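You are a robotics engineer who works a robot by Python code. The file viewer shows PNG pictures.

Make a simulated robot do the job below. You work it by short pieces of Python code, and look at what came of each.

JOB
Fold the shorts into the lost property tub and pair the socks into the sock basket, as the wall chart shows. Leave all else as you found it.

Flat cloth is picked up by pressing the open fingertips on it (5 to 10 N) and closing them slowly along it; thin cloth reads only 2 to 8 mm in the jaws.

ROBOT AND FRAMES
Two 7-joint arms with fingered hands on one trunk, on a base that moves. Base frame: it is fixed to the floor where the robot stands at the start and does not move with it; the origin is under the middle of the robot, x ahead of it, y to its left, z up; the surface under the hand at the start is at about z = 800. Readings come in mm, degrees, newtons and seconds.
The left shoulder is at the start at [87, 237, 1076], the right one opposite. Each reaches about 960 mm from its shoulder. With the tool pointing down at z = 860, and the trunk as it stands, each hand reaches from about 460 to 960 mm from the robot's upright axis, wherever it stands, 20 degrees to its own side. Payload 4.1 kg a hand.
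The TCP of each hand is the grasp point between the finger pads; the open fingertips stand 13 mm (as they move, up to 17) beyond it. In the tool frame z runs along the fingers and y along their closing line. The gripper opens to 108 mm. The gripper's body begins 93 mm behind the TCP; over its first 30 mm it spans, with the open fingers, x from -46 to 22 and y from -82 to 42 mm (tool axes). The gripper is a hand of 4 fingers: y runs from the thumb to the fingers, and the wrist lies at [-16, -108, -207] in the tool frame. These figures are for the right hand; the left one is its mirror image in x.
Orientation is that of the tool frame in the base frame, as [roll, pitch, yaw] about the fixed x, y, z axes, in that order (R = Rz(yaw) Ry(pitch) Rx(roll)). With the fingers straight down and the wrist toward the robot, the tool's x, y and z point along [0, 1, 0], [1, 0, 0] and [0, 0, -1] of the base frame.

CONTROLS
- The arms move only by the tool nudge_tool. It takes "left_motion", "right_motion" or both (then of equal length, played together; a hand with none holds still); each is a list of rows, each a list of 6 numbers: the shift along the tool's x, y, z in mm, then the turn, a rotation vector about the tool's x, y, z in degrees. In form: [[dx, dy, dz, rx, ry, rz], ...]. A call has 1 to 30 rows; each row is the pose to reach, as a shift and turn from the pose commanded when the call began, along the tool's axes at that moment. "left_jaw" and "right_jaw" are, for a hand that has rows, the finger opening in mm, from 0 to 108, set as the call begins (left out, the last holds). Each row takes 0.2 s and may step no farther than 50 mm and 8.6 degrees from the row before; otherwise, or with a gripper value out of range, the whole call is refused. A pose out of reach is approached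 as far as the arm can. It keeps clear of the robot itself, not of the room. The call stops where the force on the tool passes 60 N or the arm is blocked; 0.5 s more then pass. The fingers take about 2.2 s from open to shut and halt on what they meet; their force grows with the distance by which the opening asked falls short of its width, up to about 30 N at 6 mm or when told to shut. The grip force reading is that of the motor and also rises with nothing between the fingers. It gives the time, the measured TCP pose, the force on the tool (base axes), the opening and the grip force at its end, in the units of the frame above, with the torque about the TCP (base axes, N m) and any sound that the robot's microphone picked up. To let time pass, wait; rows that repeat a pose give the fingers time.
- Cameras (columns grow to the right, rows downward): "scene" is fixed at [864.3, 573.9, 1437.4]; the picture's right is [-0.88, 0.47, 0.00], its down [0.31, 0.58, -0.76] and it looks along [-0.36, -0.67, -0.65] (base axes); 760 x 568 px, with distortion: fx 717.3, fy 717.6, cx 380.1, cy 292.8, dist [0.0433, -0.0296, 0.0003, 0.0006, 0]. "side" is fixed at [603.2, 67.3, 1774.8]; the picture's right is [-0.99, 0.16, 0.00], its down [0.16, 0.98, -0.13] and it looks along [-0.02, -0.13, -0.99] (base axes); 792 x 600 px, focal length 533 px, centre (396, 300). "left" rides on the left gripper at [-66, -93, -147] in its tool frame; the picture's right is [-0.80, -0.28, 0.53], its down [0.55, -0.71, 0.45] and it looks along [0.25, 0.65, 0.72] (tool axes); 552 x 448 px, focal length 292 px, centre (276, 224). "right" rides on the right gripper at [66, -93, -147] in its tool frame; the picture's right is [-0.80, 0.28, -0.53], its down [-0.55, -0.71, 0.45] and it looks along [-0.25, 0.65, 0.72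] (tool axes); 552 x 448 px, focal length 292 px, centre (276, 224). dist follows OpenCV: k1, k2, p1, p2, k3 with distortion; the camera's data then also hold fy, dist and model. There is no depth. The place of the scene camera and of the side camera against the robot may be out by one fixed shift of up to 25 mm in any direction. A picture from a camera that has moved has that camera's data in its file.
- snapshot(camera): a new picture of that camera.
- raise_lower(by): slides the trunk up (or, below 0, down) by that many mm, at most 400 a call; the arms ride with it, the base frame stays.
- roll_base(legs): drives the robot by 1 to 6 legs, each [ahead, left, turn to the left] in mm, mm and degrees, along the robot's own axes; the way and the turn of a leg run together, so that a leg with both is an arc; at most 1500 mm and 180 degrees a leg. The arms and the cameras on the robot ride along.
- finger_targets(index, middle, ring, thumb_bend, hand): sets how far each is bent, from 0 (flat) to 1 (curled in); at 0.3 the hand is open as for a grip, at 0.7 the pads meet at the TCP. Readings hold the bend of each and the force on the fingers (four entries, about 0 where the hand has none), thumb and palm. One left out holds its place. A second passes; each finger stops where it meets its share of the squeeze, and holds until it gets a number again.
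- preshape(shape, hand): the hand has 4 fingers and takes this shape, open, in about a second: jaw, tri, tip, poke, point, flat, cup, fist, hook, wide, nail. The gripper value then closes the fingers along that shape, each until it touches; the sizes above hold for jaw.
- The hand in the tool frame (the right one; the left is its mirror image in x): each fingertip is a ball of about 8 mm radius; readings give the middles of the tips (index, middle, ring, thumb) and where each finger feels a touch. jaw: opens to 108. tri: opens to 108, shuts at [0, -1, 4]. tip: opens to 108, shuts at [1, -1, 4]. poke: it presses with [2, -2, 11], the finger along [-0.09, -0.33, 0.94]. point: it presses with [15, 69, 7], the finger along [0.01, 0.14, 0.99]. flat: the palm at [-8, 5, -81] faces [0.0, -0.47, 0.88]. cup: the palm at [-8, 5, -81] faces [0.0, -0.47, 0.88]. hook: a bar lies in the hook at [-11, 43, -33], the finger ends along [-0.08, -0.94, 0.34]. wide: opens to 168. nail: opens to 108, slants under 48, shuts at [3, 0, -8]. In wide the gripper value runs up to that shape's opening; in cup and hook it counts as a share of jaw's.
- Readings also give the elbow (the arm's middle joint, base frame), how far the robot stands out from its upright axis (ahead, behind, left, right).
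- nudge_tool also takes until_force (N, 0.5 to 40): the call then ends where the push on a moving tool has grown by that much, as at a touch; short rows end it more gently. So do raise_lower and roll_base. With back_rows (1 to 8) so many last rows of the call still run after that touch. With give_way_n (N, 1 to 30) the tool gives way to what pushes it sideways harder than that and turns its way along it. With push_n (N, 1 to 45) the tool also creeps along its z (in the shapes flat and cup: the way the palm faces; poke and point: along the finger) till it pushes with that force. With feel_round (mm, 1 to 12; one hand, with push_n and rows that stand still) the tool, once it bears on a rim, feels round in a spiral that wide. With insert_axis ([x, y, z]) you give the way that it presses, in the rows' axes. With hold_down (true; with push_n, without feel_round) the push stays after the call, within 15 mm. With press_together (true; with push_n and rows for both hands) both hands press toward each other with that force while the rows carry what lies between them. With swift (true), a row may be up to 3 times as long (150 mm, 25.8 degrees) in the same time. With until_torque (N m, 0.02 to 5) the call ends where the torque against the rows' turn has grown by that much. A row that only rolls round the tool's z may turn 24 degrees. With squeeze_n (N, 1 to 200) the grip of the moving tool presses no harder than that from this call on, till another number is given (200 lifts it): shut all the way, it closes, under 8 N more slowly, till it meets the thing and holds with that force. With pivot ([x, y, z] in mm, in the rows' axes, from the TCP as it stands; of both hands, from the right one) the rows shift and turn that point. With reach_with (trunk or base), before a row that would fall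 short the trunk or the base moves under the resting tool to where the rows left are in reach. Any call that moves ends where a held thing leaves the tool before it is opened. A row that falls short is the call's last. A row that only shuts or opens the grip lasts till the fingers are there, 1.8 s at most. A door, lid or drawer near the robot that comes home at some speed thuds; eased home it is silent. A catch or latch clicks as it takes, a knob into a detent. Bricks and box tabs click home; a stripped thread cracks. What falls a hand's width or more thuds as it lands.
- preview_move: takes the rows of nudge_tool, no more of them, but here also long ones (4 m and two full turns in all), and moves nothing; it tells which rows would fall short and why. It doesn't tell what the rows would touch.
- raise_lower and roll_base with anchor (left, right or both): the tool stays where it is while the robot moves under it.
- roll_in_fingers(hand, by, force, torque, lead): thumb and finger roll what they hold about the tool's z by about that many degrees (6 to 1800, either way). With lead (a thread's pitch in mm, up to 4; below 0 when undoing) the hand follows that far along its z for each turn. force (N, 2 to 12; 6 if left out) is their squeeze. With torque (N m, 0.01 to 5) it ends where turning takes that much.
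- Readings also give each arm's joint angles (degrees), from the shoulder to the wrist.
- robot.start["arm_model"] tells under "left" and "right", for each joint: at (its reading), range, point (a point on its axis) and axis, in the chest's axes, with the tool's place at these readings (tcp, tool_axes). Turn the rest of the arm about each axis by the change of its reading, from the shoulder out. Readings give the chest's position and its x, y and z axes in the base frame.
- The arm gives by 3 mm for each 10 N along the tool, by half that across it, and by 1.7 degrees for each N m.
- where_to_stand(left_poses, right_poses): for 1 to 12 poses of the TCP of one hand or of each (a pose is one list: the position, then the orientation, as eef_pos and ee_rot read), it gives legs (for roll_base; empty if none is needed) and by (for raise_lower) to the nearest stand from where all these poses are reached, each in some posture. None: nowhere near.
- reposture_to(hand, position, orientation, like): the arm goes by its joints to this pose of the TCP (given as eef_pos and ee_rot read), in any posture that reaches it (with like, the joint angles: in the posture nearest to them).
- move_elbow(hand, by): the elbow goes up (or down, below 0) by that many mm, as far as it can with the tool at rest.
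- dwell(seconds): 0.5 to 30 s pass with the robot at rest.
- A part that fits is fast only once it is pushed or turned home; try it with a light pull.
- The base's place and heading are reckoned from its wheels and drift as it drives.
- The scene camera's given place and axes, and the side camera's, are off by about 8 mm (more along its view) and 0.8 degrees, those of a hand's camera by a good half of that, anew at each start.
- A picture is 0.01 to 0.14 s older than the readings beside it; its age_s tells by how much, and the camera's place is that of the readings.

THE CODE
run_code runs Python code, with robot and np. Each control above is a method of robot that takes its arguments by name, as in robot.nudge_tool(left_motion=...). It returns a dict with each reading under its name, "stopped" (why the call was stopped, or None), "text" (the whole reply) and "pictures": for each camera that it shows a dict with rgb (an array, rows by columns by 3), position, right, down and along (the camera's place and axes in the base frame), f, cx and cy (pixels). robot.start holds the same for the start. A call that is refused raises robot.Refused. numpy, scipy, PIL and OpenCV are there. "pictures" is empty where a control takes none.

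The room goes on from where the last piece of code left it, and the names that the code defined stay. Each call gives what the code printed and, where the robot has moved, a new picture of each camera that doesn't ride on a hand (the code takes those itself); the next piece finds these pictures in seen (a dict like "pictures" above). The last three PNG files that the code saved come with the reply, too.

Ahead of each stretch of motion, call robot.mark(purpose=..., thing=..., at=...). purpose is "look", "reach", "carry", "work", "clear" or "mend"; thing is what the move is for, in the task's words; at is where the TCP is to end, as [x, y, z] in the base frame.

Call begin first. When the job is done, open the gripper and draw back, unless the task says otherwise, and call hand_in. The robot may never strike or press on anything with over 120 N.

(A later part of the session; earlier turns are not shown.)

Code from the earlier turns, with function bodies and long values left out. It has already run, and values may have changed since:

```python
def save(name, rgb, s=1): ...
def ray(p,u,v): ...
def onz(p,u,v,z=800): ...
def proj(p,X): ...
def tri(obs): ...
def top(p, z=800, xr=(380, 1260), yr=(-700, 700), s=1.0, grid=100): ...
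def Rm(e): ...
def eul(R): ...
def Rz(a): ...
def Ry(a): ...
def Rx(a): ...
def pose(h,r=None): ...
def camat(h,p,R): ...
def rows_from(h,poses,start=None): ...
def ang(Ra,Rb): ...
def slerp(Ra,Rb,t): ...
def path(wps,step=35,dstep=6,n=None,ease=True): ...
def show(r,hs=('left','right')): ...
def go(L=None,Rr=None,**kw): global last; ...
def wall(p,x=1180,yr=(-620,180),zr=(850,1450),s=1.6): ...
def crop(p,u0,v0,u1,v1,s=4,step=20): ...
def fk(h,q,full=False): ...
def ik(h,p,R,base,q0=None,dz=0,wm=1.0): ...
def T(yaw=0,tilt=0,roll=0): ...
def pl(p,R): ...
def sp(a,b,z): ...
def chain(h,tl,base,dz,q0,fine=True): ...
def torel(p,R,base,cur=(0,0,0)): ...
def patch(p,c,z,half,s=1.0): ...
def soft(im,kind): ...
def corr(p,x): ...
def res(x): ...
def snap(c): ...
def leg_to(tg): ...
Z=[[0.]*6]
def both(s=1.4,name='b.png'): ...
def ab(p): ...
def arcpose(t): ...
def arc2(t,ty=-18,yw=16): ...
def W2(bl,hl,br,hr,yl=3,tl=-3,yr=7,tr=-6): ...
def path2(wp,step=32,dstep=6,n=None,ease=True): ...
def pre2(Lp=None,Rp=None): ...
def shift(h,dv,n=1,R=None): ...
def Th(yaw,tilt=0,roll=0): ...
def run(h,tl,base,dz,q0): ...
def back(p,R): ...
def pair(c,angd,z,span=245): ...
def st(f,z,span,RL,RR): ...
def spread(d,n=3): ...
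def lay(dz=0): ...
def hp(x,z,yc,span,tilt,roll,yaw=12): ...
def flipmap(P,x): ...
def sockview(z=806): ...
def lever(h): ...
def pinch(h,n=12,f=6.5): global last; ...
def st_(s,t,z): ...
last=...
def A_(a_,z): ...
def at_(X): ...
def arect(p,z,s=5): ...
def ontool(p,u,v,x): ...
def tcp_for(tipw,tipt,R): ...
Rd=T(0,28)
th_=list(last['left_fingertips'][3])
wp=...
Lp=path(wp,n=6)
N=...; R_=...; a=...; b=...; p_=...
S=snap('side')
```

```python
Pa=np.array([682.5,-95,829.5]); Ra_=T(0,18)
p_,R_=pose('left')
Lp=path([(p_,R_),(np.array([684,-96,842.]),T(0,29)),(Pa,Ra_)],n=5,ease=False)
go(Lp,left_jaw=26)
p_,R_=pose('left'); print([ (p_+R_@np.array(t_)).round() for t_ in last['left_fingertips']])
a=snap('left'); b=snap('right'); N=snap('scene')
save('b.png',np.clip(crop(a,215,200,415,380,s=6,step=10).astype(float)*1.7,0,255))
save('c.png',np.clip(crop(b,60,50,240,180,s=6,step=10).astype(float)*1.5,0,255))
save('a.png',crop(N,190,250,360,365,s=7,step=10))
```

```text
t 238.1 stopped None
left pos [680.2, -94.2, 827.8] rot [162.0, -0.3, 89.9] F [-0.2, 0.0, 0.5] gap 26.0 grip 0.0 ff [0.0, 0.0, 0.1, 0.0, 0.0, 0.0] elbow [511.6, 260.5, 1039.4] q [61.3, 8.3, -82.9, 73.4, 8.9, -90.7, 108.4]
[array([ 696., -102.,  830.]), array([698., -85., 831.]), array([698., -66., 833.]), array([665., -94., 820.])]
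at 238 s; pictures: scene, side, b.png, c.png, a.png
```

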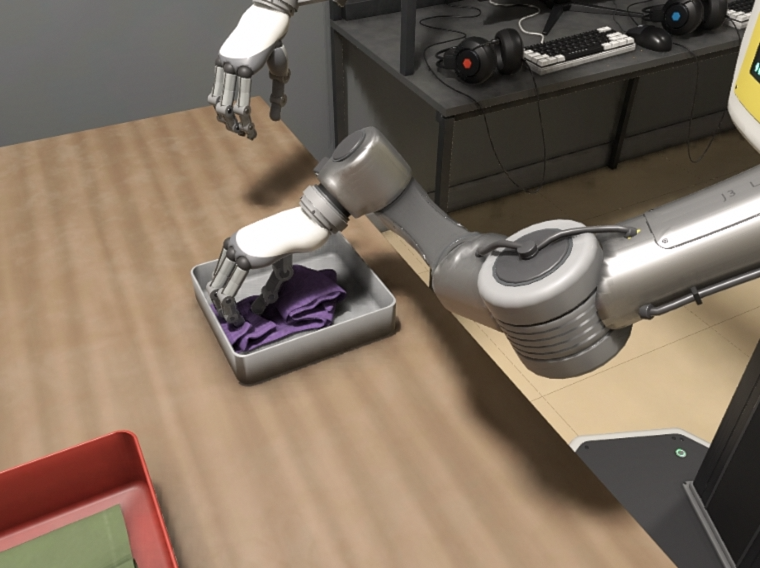

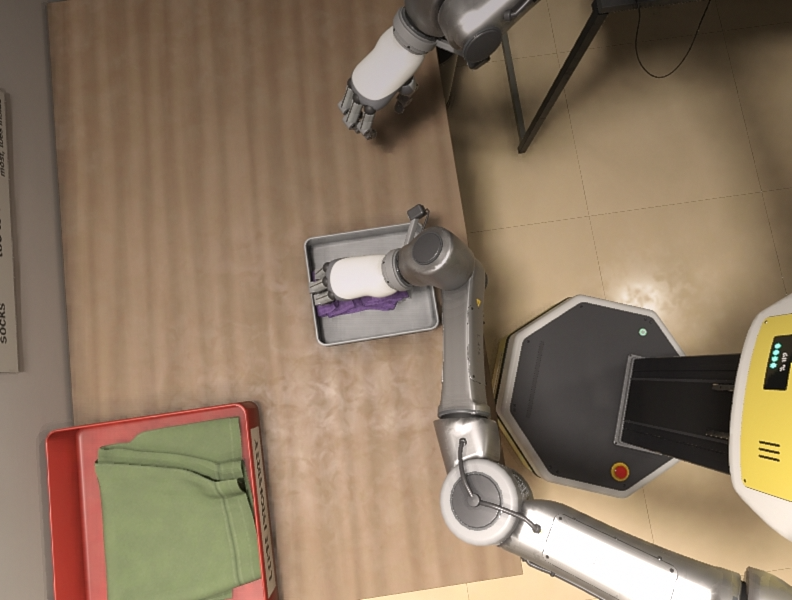

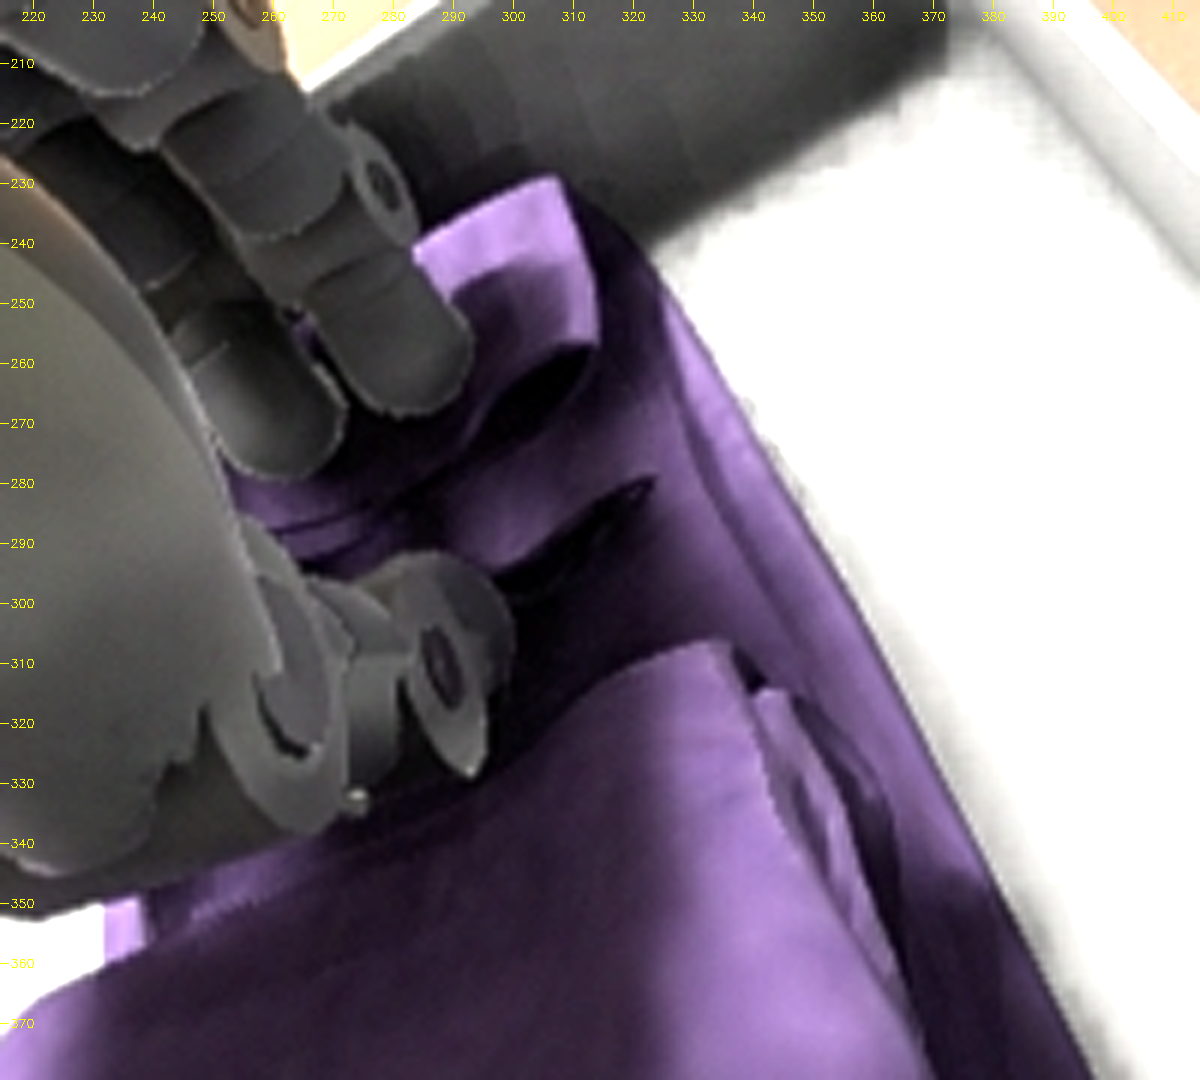

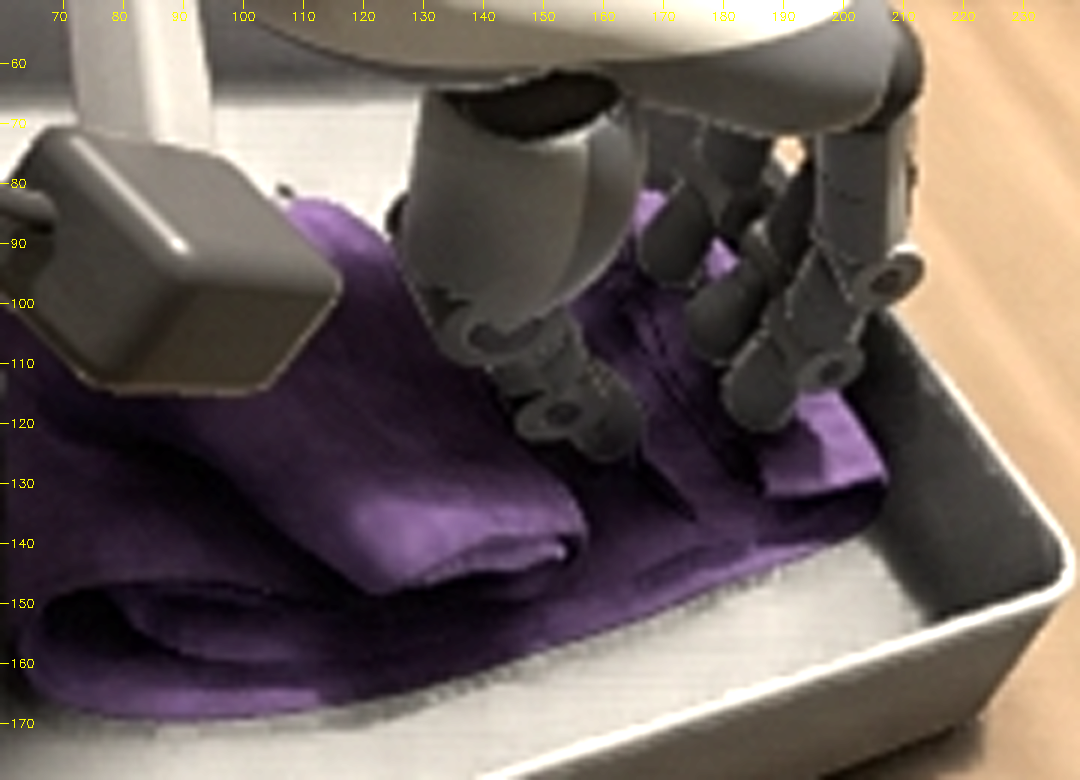

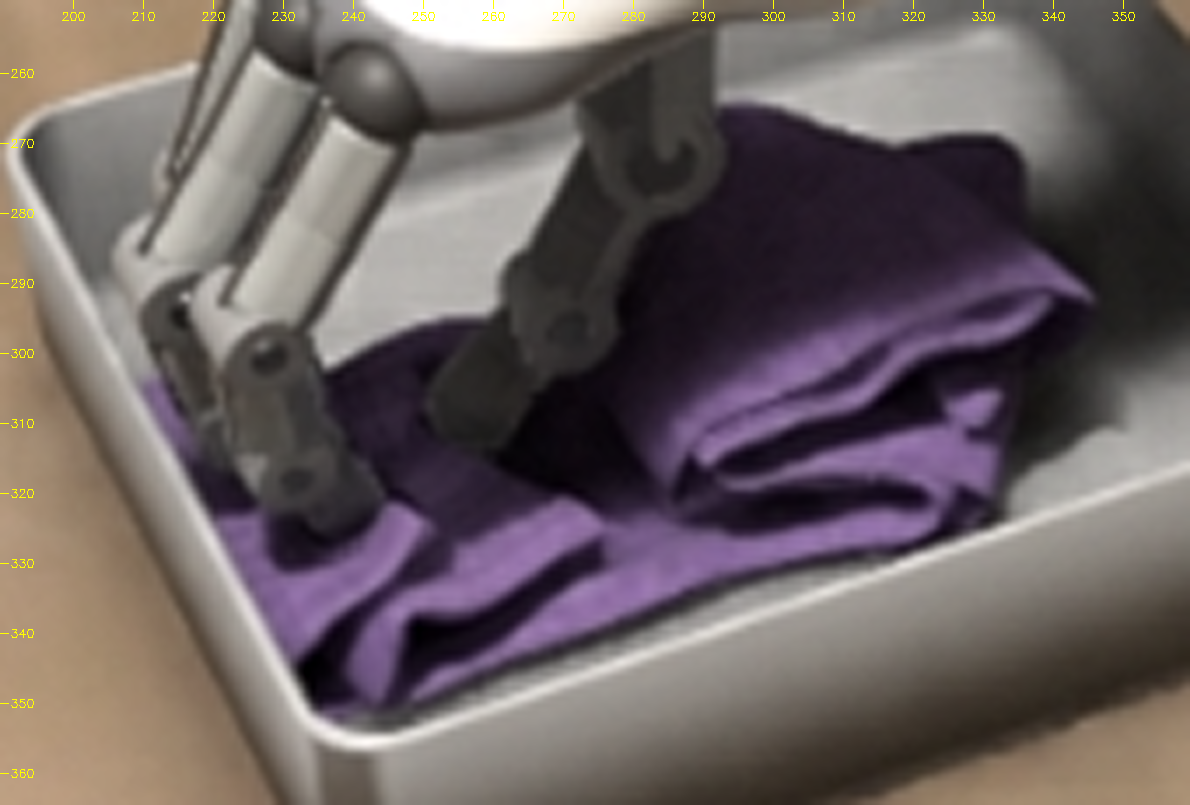

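```python
print(last['left_fingertips'])
th_=[1.5,-23,3.2]
Lp=[(tcp_for([664,-94,z_],th_,T(0,t_)),T(0,t_)) for z_,t_ in [(821,25),(821,27),(820,21),(819.5,16)]]
go(Lp,left_jaw=32)
p_,R_=pose('left'); print(last['left_fingertips']); print([ (p_+R_@np.array(t_)).round() for t_ in last['left_fingertips']])
a=snap('left'); b=snap('right'); N=snap('scene')
save('b.png',np.clip(crop(a,215,200,415,380,s=6,step=10).astype(float)*1.7,0,255))
save('c.png',np.clip(crop(b,60,50,240,180,s=6,step=10).astype(float)*1.5,0,255))
save('a.png',crop(N,190,250,360,365,s=7,step=10))
```

```text
[[-7.5, 15.7, 3.1], [8.9, 18.1, 2.9], [28.3, 18.4, 0.9], [0.3, -16.6, 2.6]]
t 239.4 stopped None
left pos [686.0, -97.6, 828.9] rot [163.7, 0.3, 89.9] F [-0.4, -0.1, 0.5] gap 31.4 grip 0.0 ff [0.0, 0.5, 0.1, 0.0, 0.1, 0.0] elbow [513.3, 263.5, 1043.7] q [61.8, 8.5, -81.9, 72.7, 10.8, -89.4, 107.8]
[[-8.6, 22.5, 5.8], [9.3, 23.8, 3.9], [28.5, 24.2, 0.9], [1.2, -23.8, 2.4]]
[array([ 709., -106.,  830.]), array([710., -88., 832.]), array([710., -69., 835.]), array([664., -96., 820.])]
at 239 s; pictures: scene, side, b.png, c.png, a.png
```

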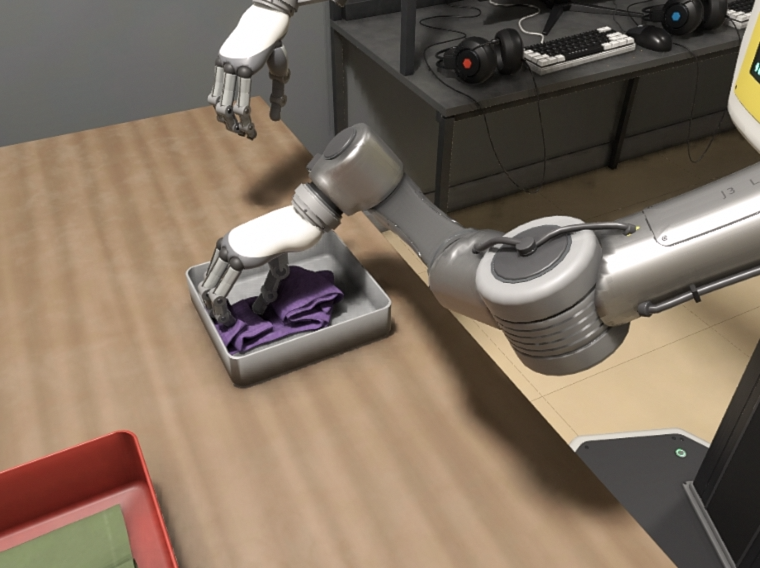

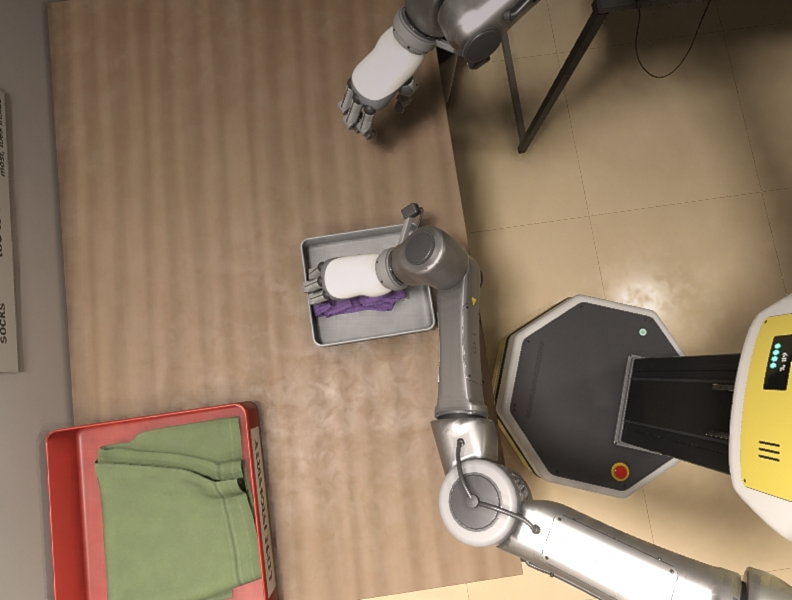

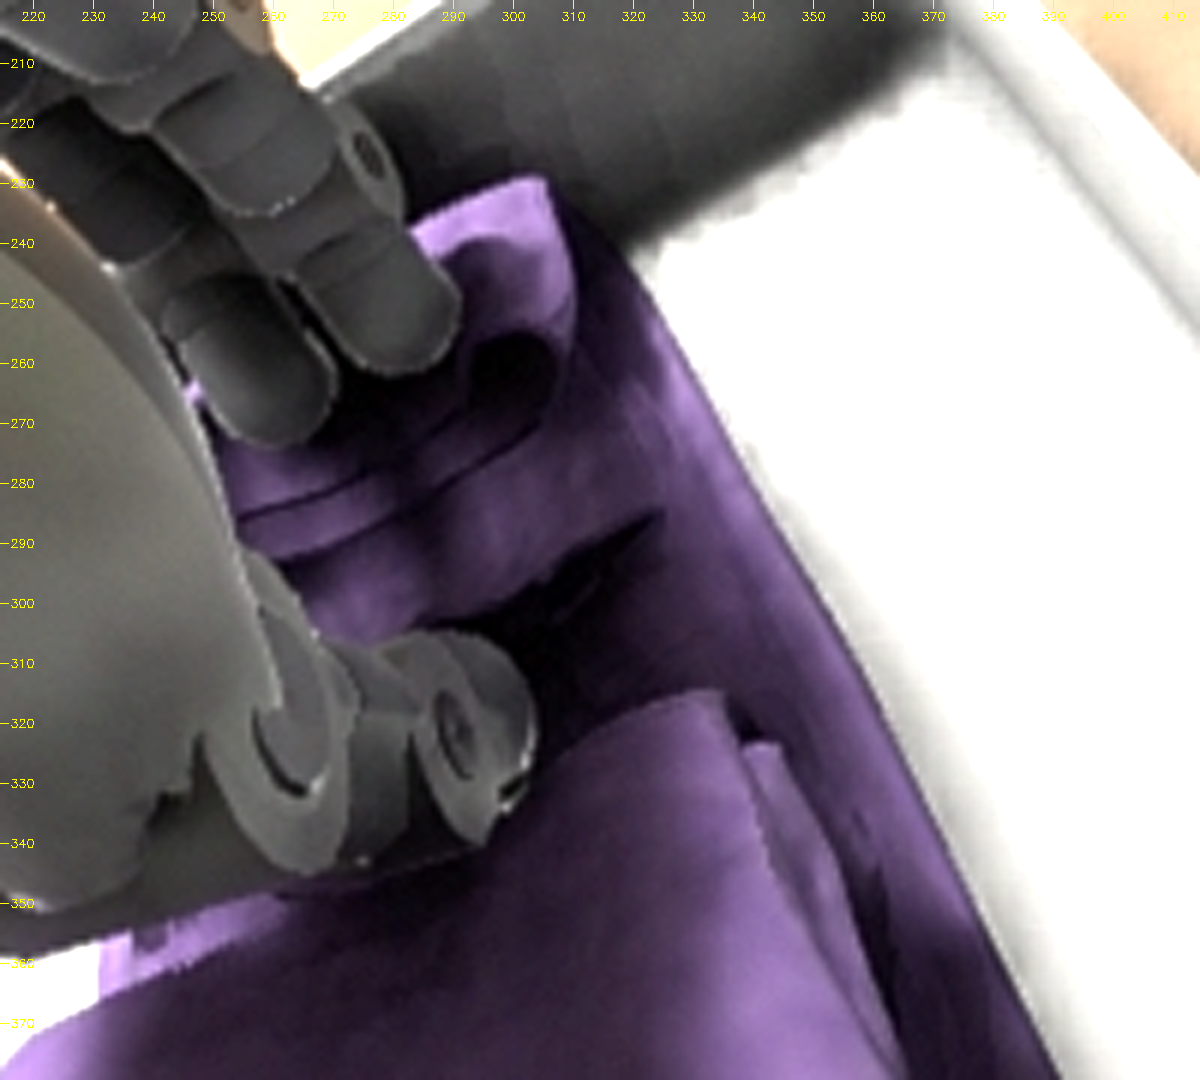

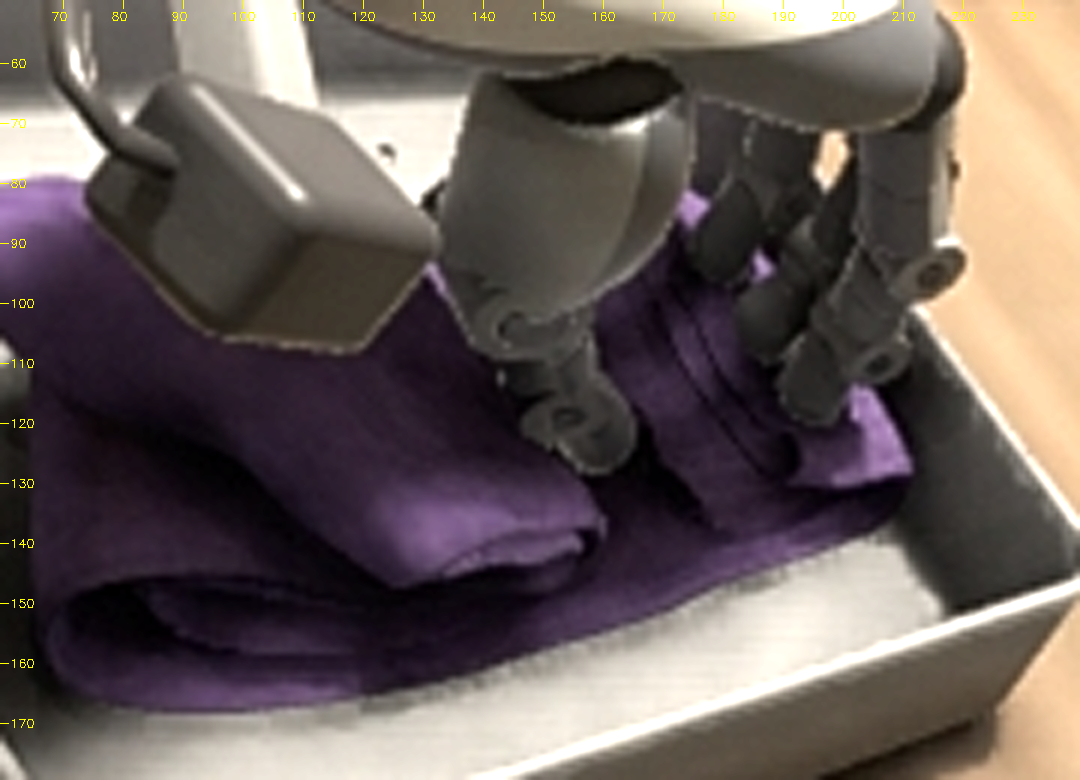

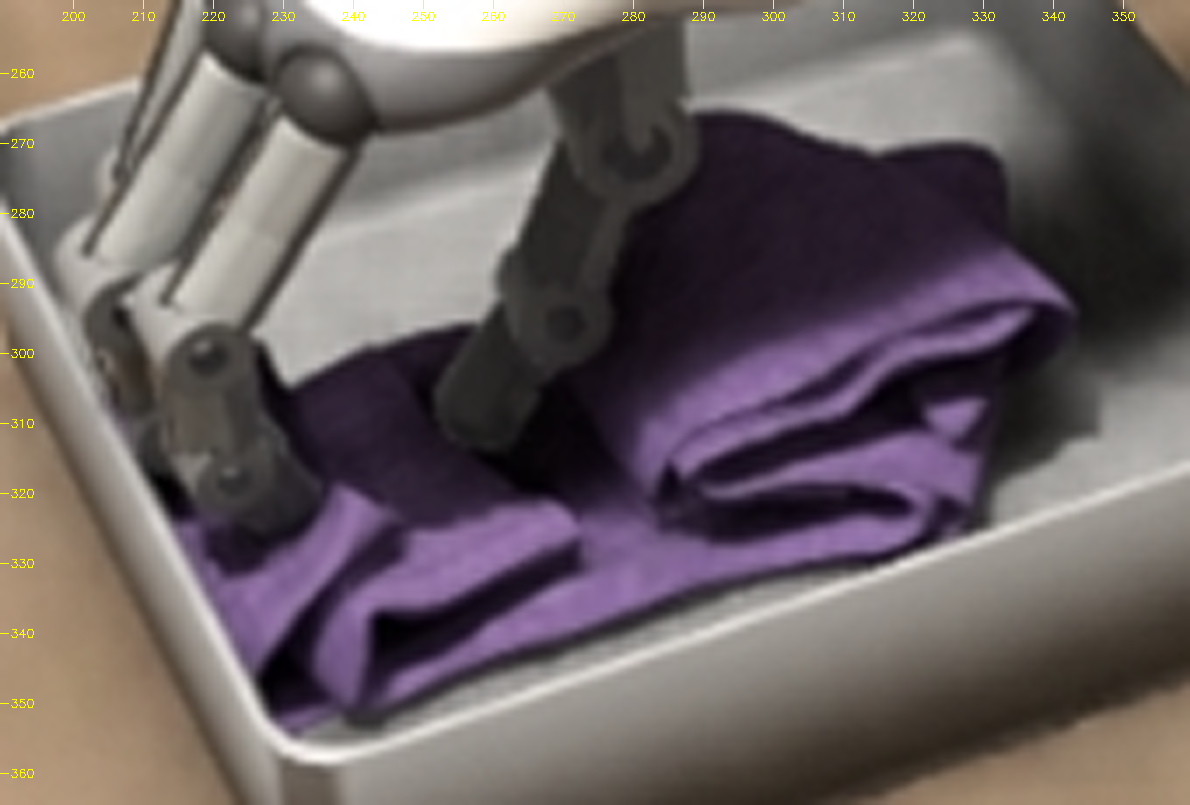

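```python
robot.mark(purpose='work',thing='socks',at=[690.,-97.,827.])
Lp=[(np.array([x_,-97,z_]),T(0,t_)) for x_,z_,t_ in [(687.5,827.5,18),(689.5,826.5,21),(690,826.3,22),(690,826.3,22),(690,826.3,22)]]
go(Lp,left_jaw=0)
p_,R_=pose('left'); print(last['left_fingertips']); print([ (p_+R_@np.array(t_)).round() for t_ in last['left_fingertips']])
a=snap('left'); b=snap('right'); N=snap('scene')
save('b.png',np.clip(crop(a,215,200,415,380,s=6,step=10).astype(float)*1.7,0,255))
save('c.png',np.clip(crop(b,60,50,240,180,s=6,step=10).astype(float)*1.5,0,255))
save('a.png',crop(N,190,250,360,365,s=7,step=10))
```

```text
t 240.8 stopped None
left pos [692.0, -94.8, 827.8] rot [158.0, -0.2, 90.0] F [-0.7, -0.1, 1.6] gap 0.2 grip 0.0 ff [0.1, 0.1, 0.0, 0.1, 0.1, 0.0] elbow [509.0, 261.4, 1040.3] q [61.4, 7.7, -84.8, 71.0, 5.9, -90.0, 110.1]
[[-9.1, 4.7, 5.0], [9.4, 5.3, 5.4], [27.7, 2.6, 1.4], [-0.5, -12.1, 3.8]]
[array([ 698., -104.,  825.]), array([699., -85., 825.]), array([695., -67., 828.]), array([682., -95., 820.])]
at 241 s; pictures: scene, side, b.png, c.png, a.png
```

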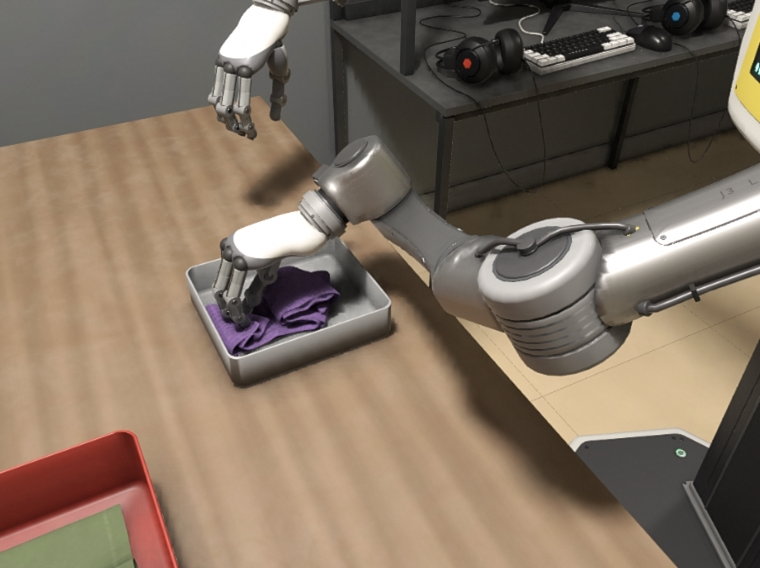

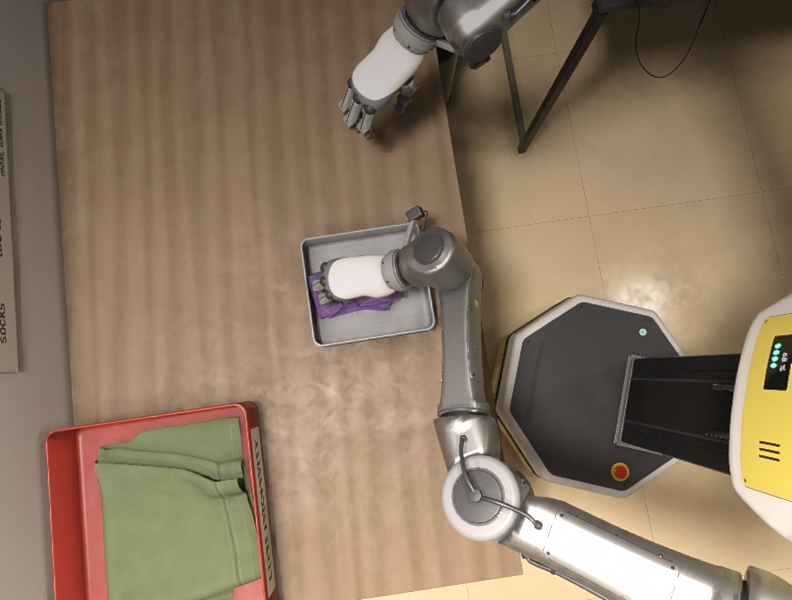

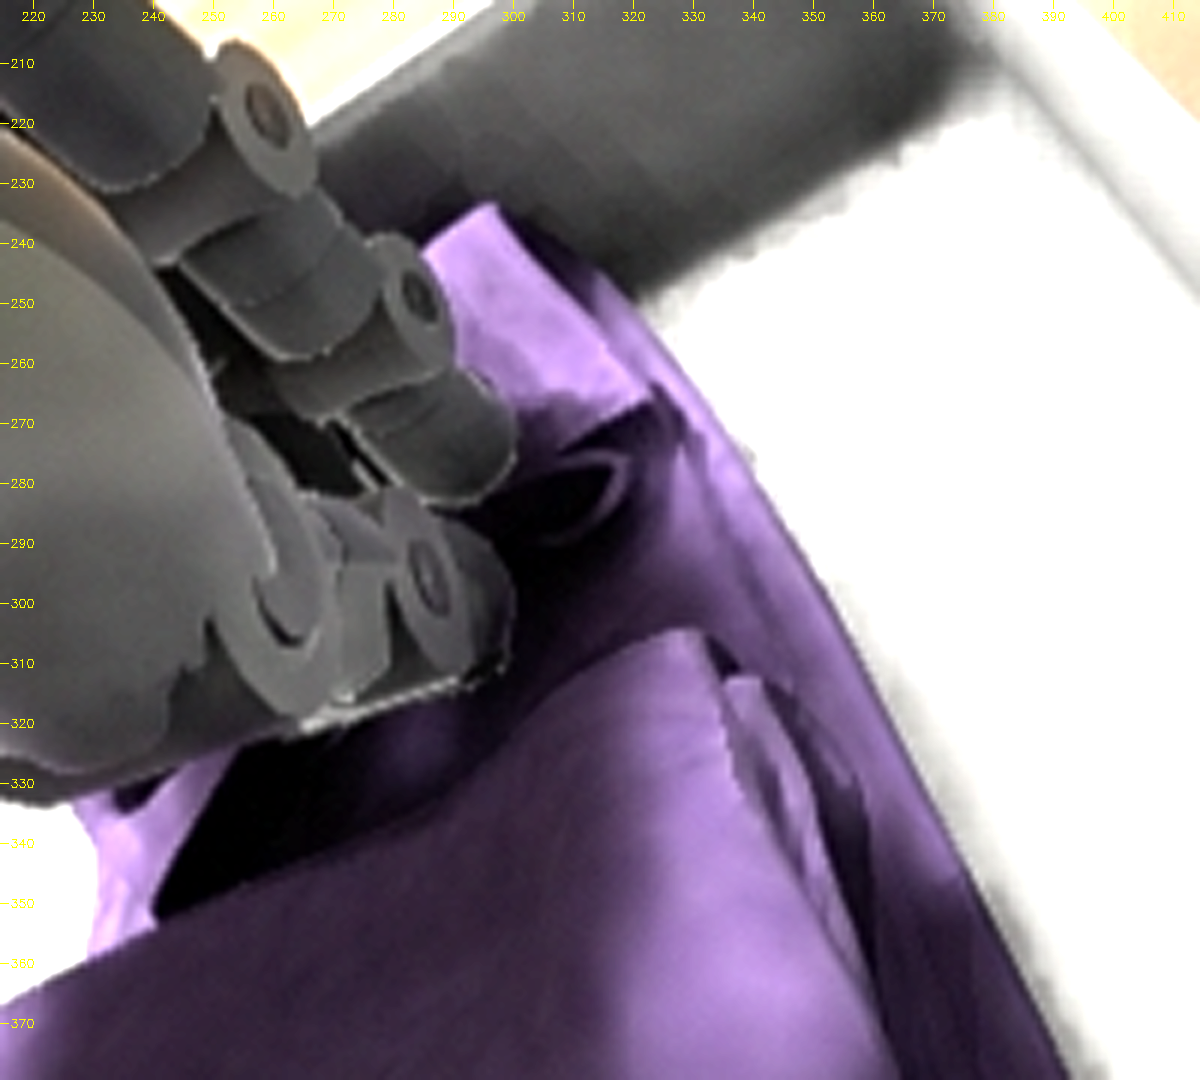

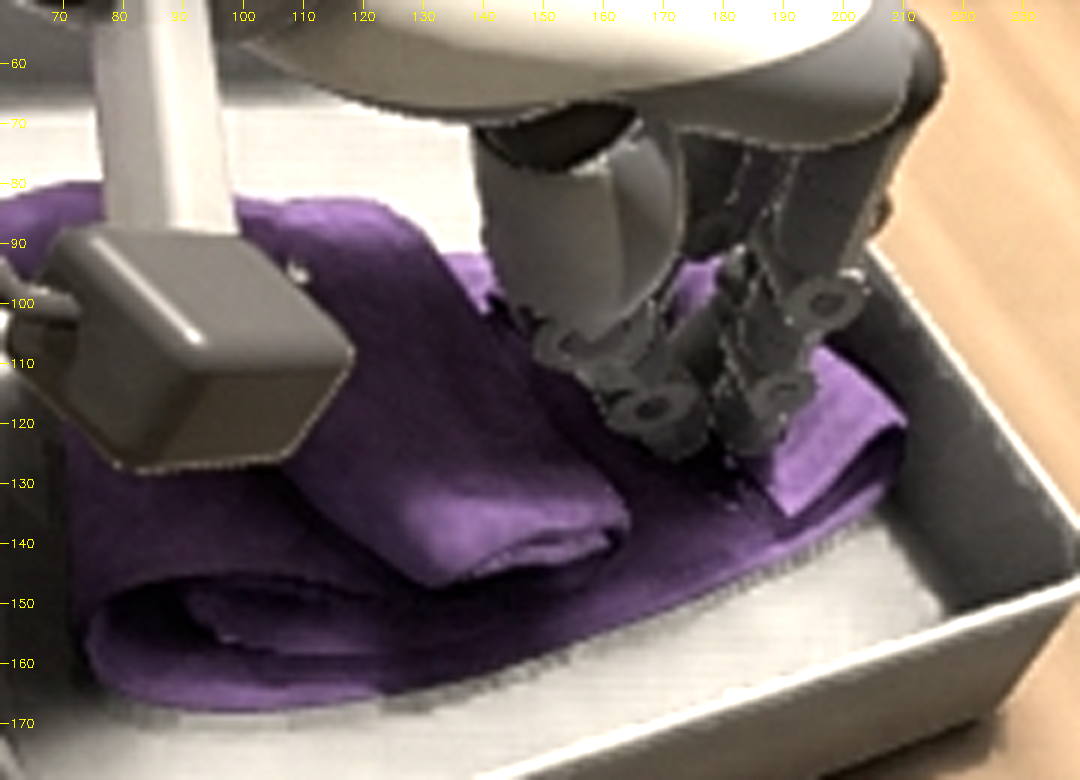

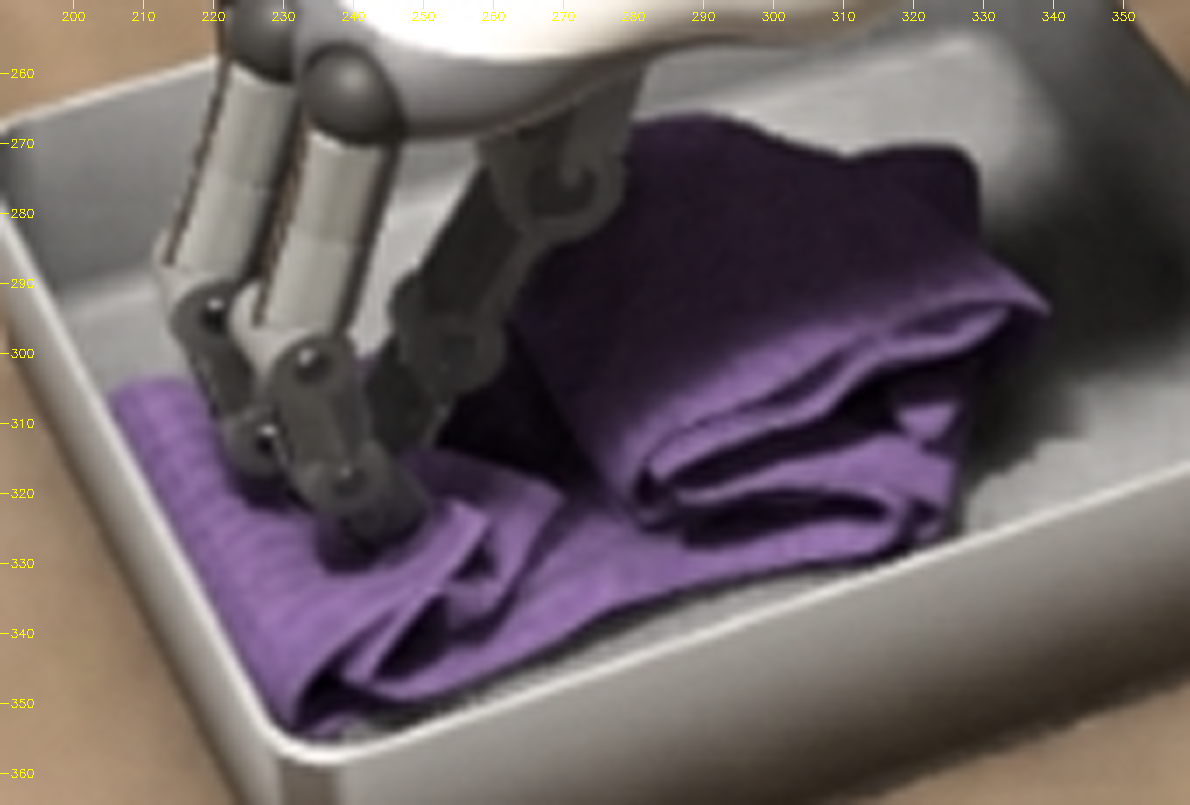

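```python
p_,R_=pose('left')
last=robot.nudge_tool(left_motion=Z*2,left_jaw=0); show(last,['left']); print(last['left_fingertips'])
a=snap('left'); b=snap('right'); N=snap('scene')
save('b.png',np.clip(crop(a,235,220,355,340,s=9,step=10).astype(float)*3.0,0,255))
save('c.png',np.clip(crop(b,130,80,220,155,s=12,step=10).astype(float)*2.6,0,255))
save('a.png',np.clip(crop(N,200,280,290,365,s=11,step=10).astype(float)*1.5,0,255))
```

```text
t 242.5 stopped None
left pos [692.0, -94.9, 827.6] rot [158.1, -0.2, 90.0] F [0.7, 0.2, 0.4] gap 0.2 grip 30.2 ff [0.1, 0.0, 0.0, 0.0, 0.0, 0.1] elbow [509.0, 261.4, 1040.3] q [61.4, 7.7, -84.8, 71.0, 6.0, -90.0, 110.1]
[[-12.3, 4.2, 4.9], [11.2, -9.5, -0.9], [28.2, -0.7, 0.9], [-2.8, 1.5, 1.4]]
at 242 s; pictures: scene, side, b.png, c.png, a.png
```

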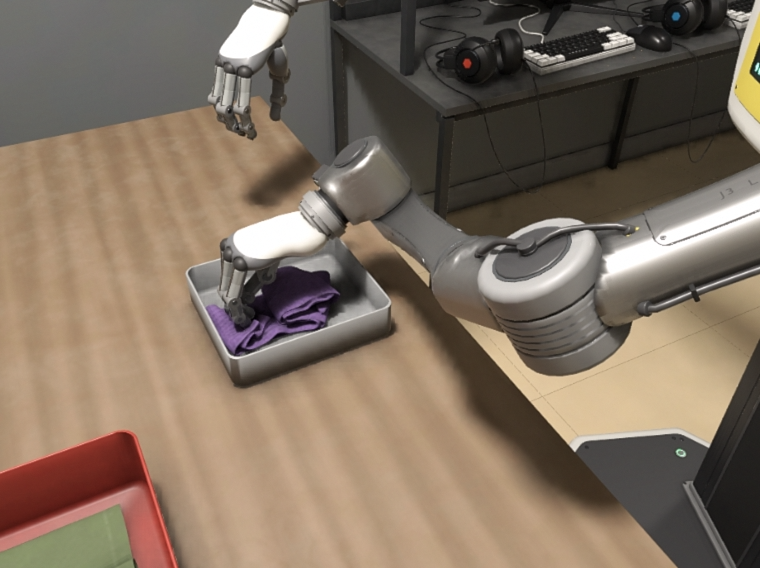

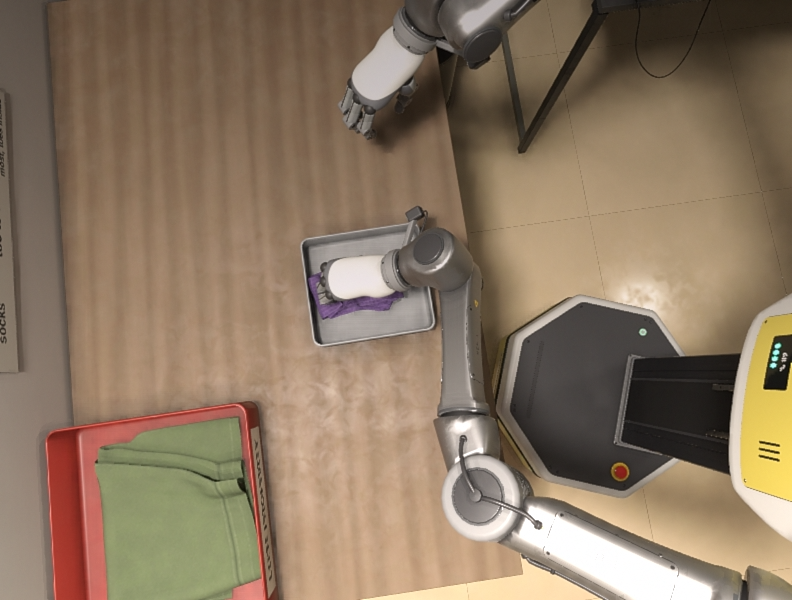

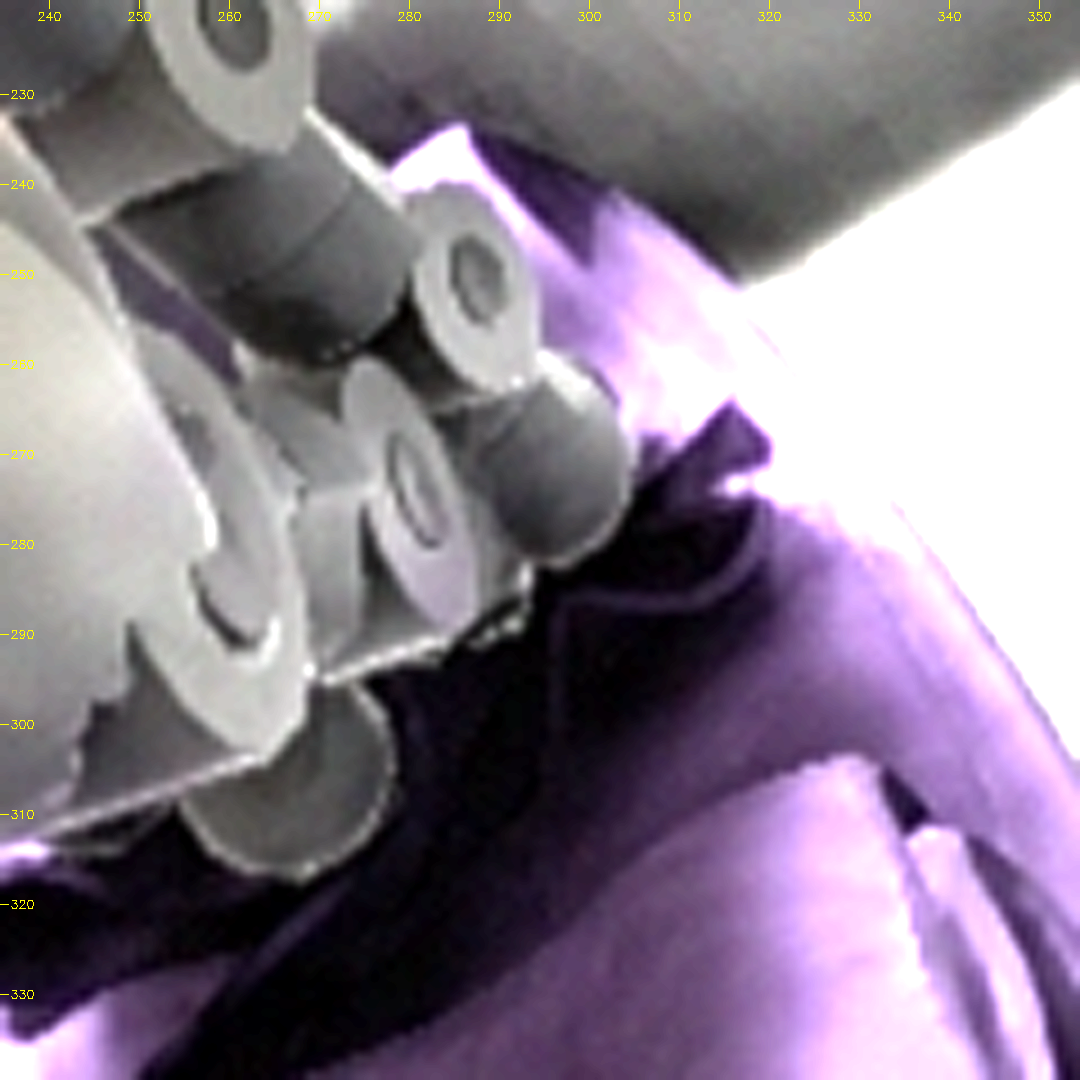

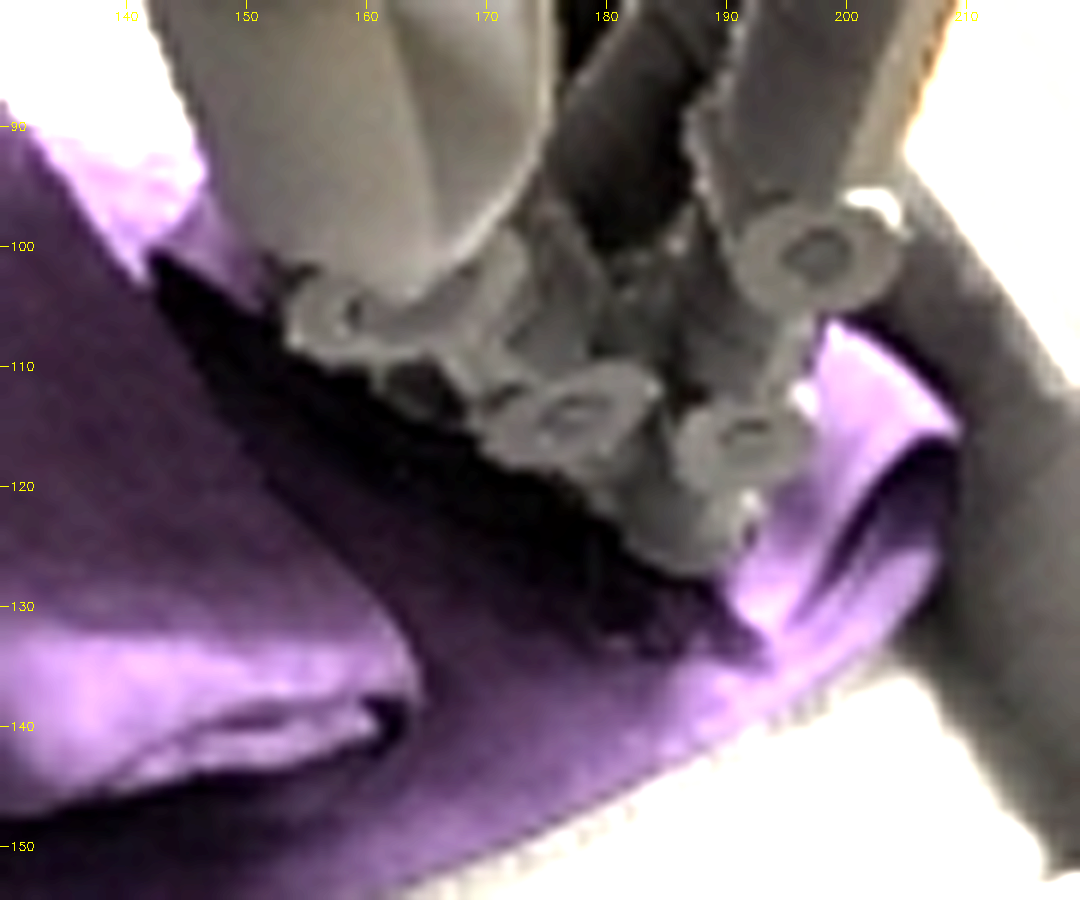

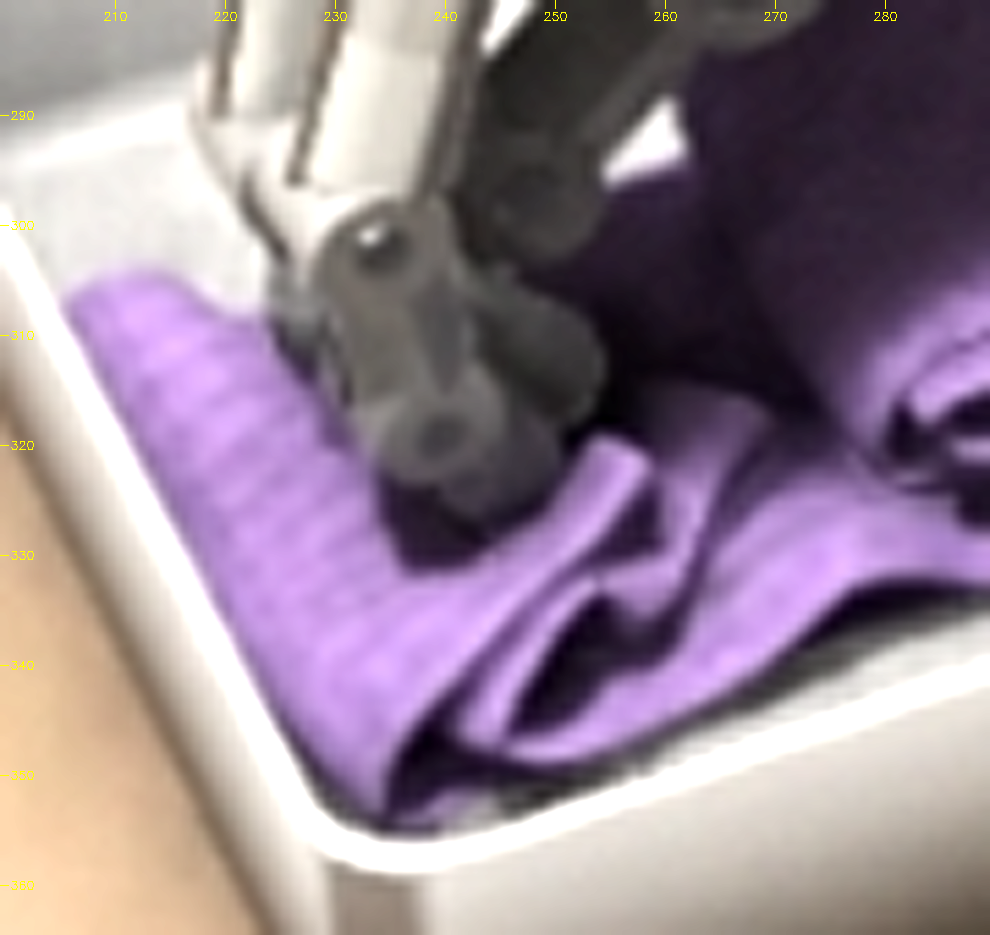

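```python
p_,R_=pose('left')
go(path([(p_,R_),(p_+[-8,0,26],T(0,22))],n=4))
print(last['left_fingertips'])
a=snap('left'); b=snap('right'); N=snap('scene')
save('b.png',np.clip(crop(a,215,220,415,400,s=6,step=10).astype(float)*1.8,0,255))
save('c.png',np.clip(crop(b,60,50,240,180,s=6,step=10).astype(float)*1.6,0,255))
save('a.png',crop(N,190,250,360,365,s=7,step=10))
```

```text
t 243.8 stopped None
left pos [682.4, -92.3, 851.7] rot [158.1, -0.2, 90.0] F [0.1, -0.5, 0.1] gap 0.2 grip 30.0 ff [0.0, 0.0, 0.0, 0.0, 0.0, 0.0] elbow [515.7, 258.5, 1044.3] q [62.1, 8.7, -82.8, 75.4, 6.1, -93.7, 108.5]
[[-10.7, 6.6, 4.4], [10.1, -3.1, 1.5], [27.9, 3.4, -0.1], [-1.8, -1.1, 1.2]]
at 244 s; pictures: scene, side, b.png, c.png, a.png
```

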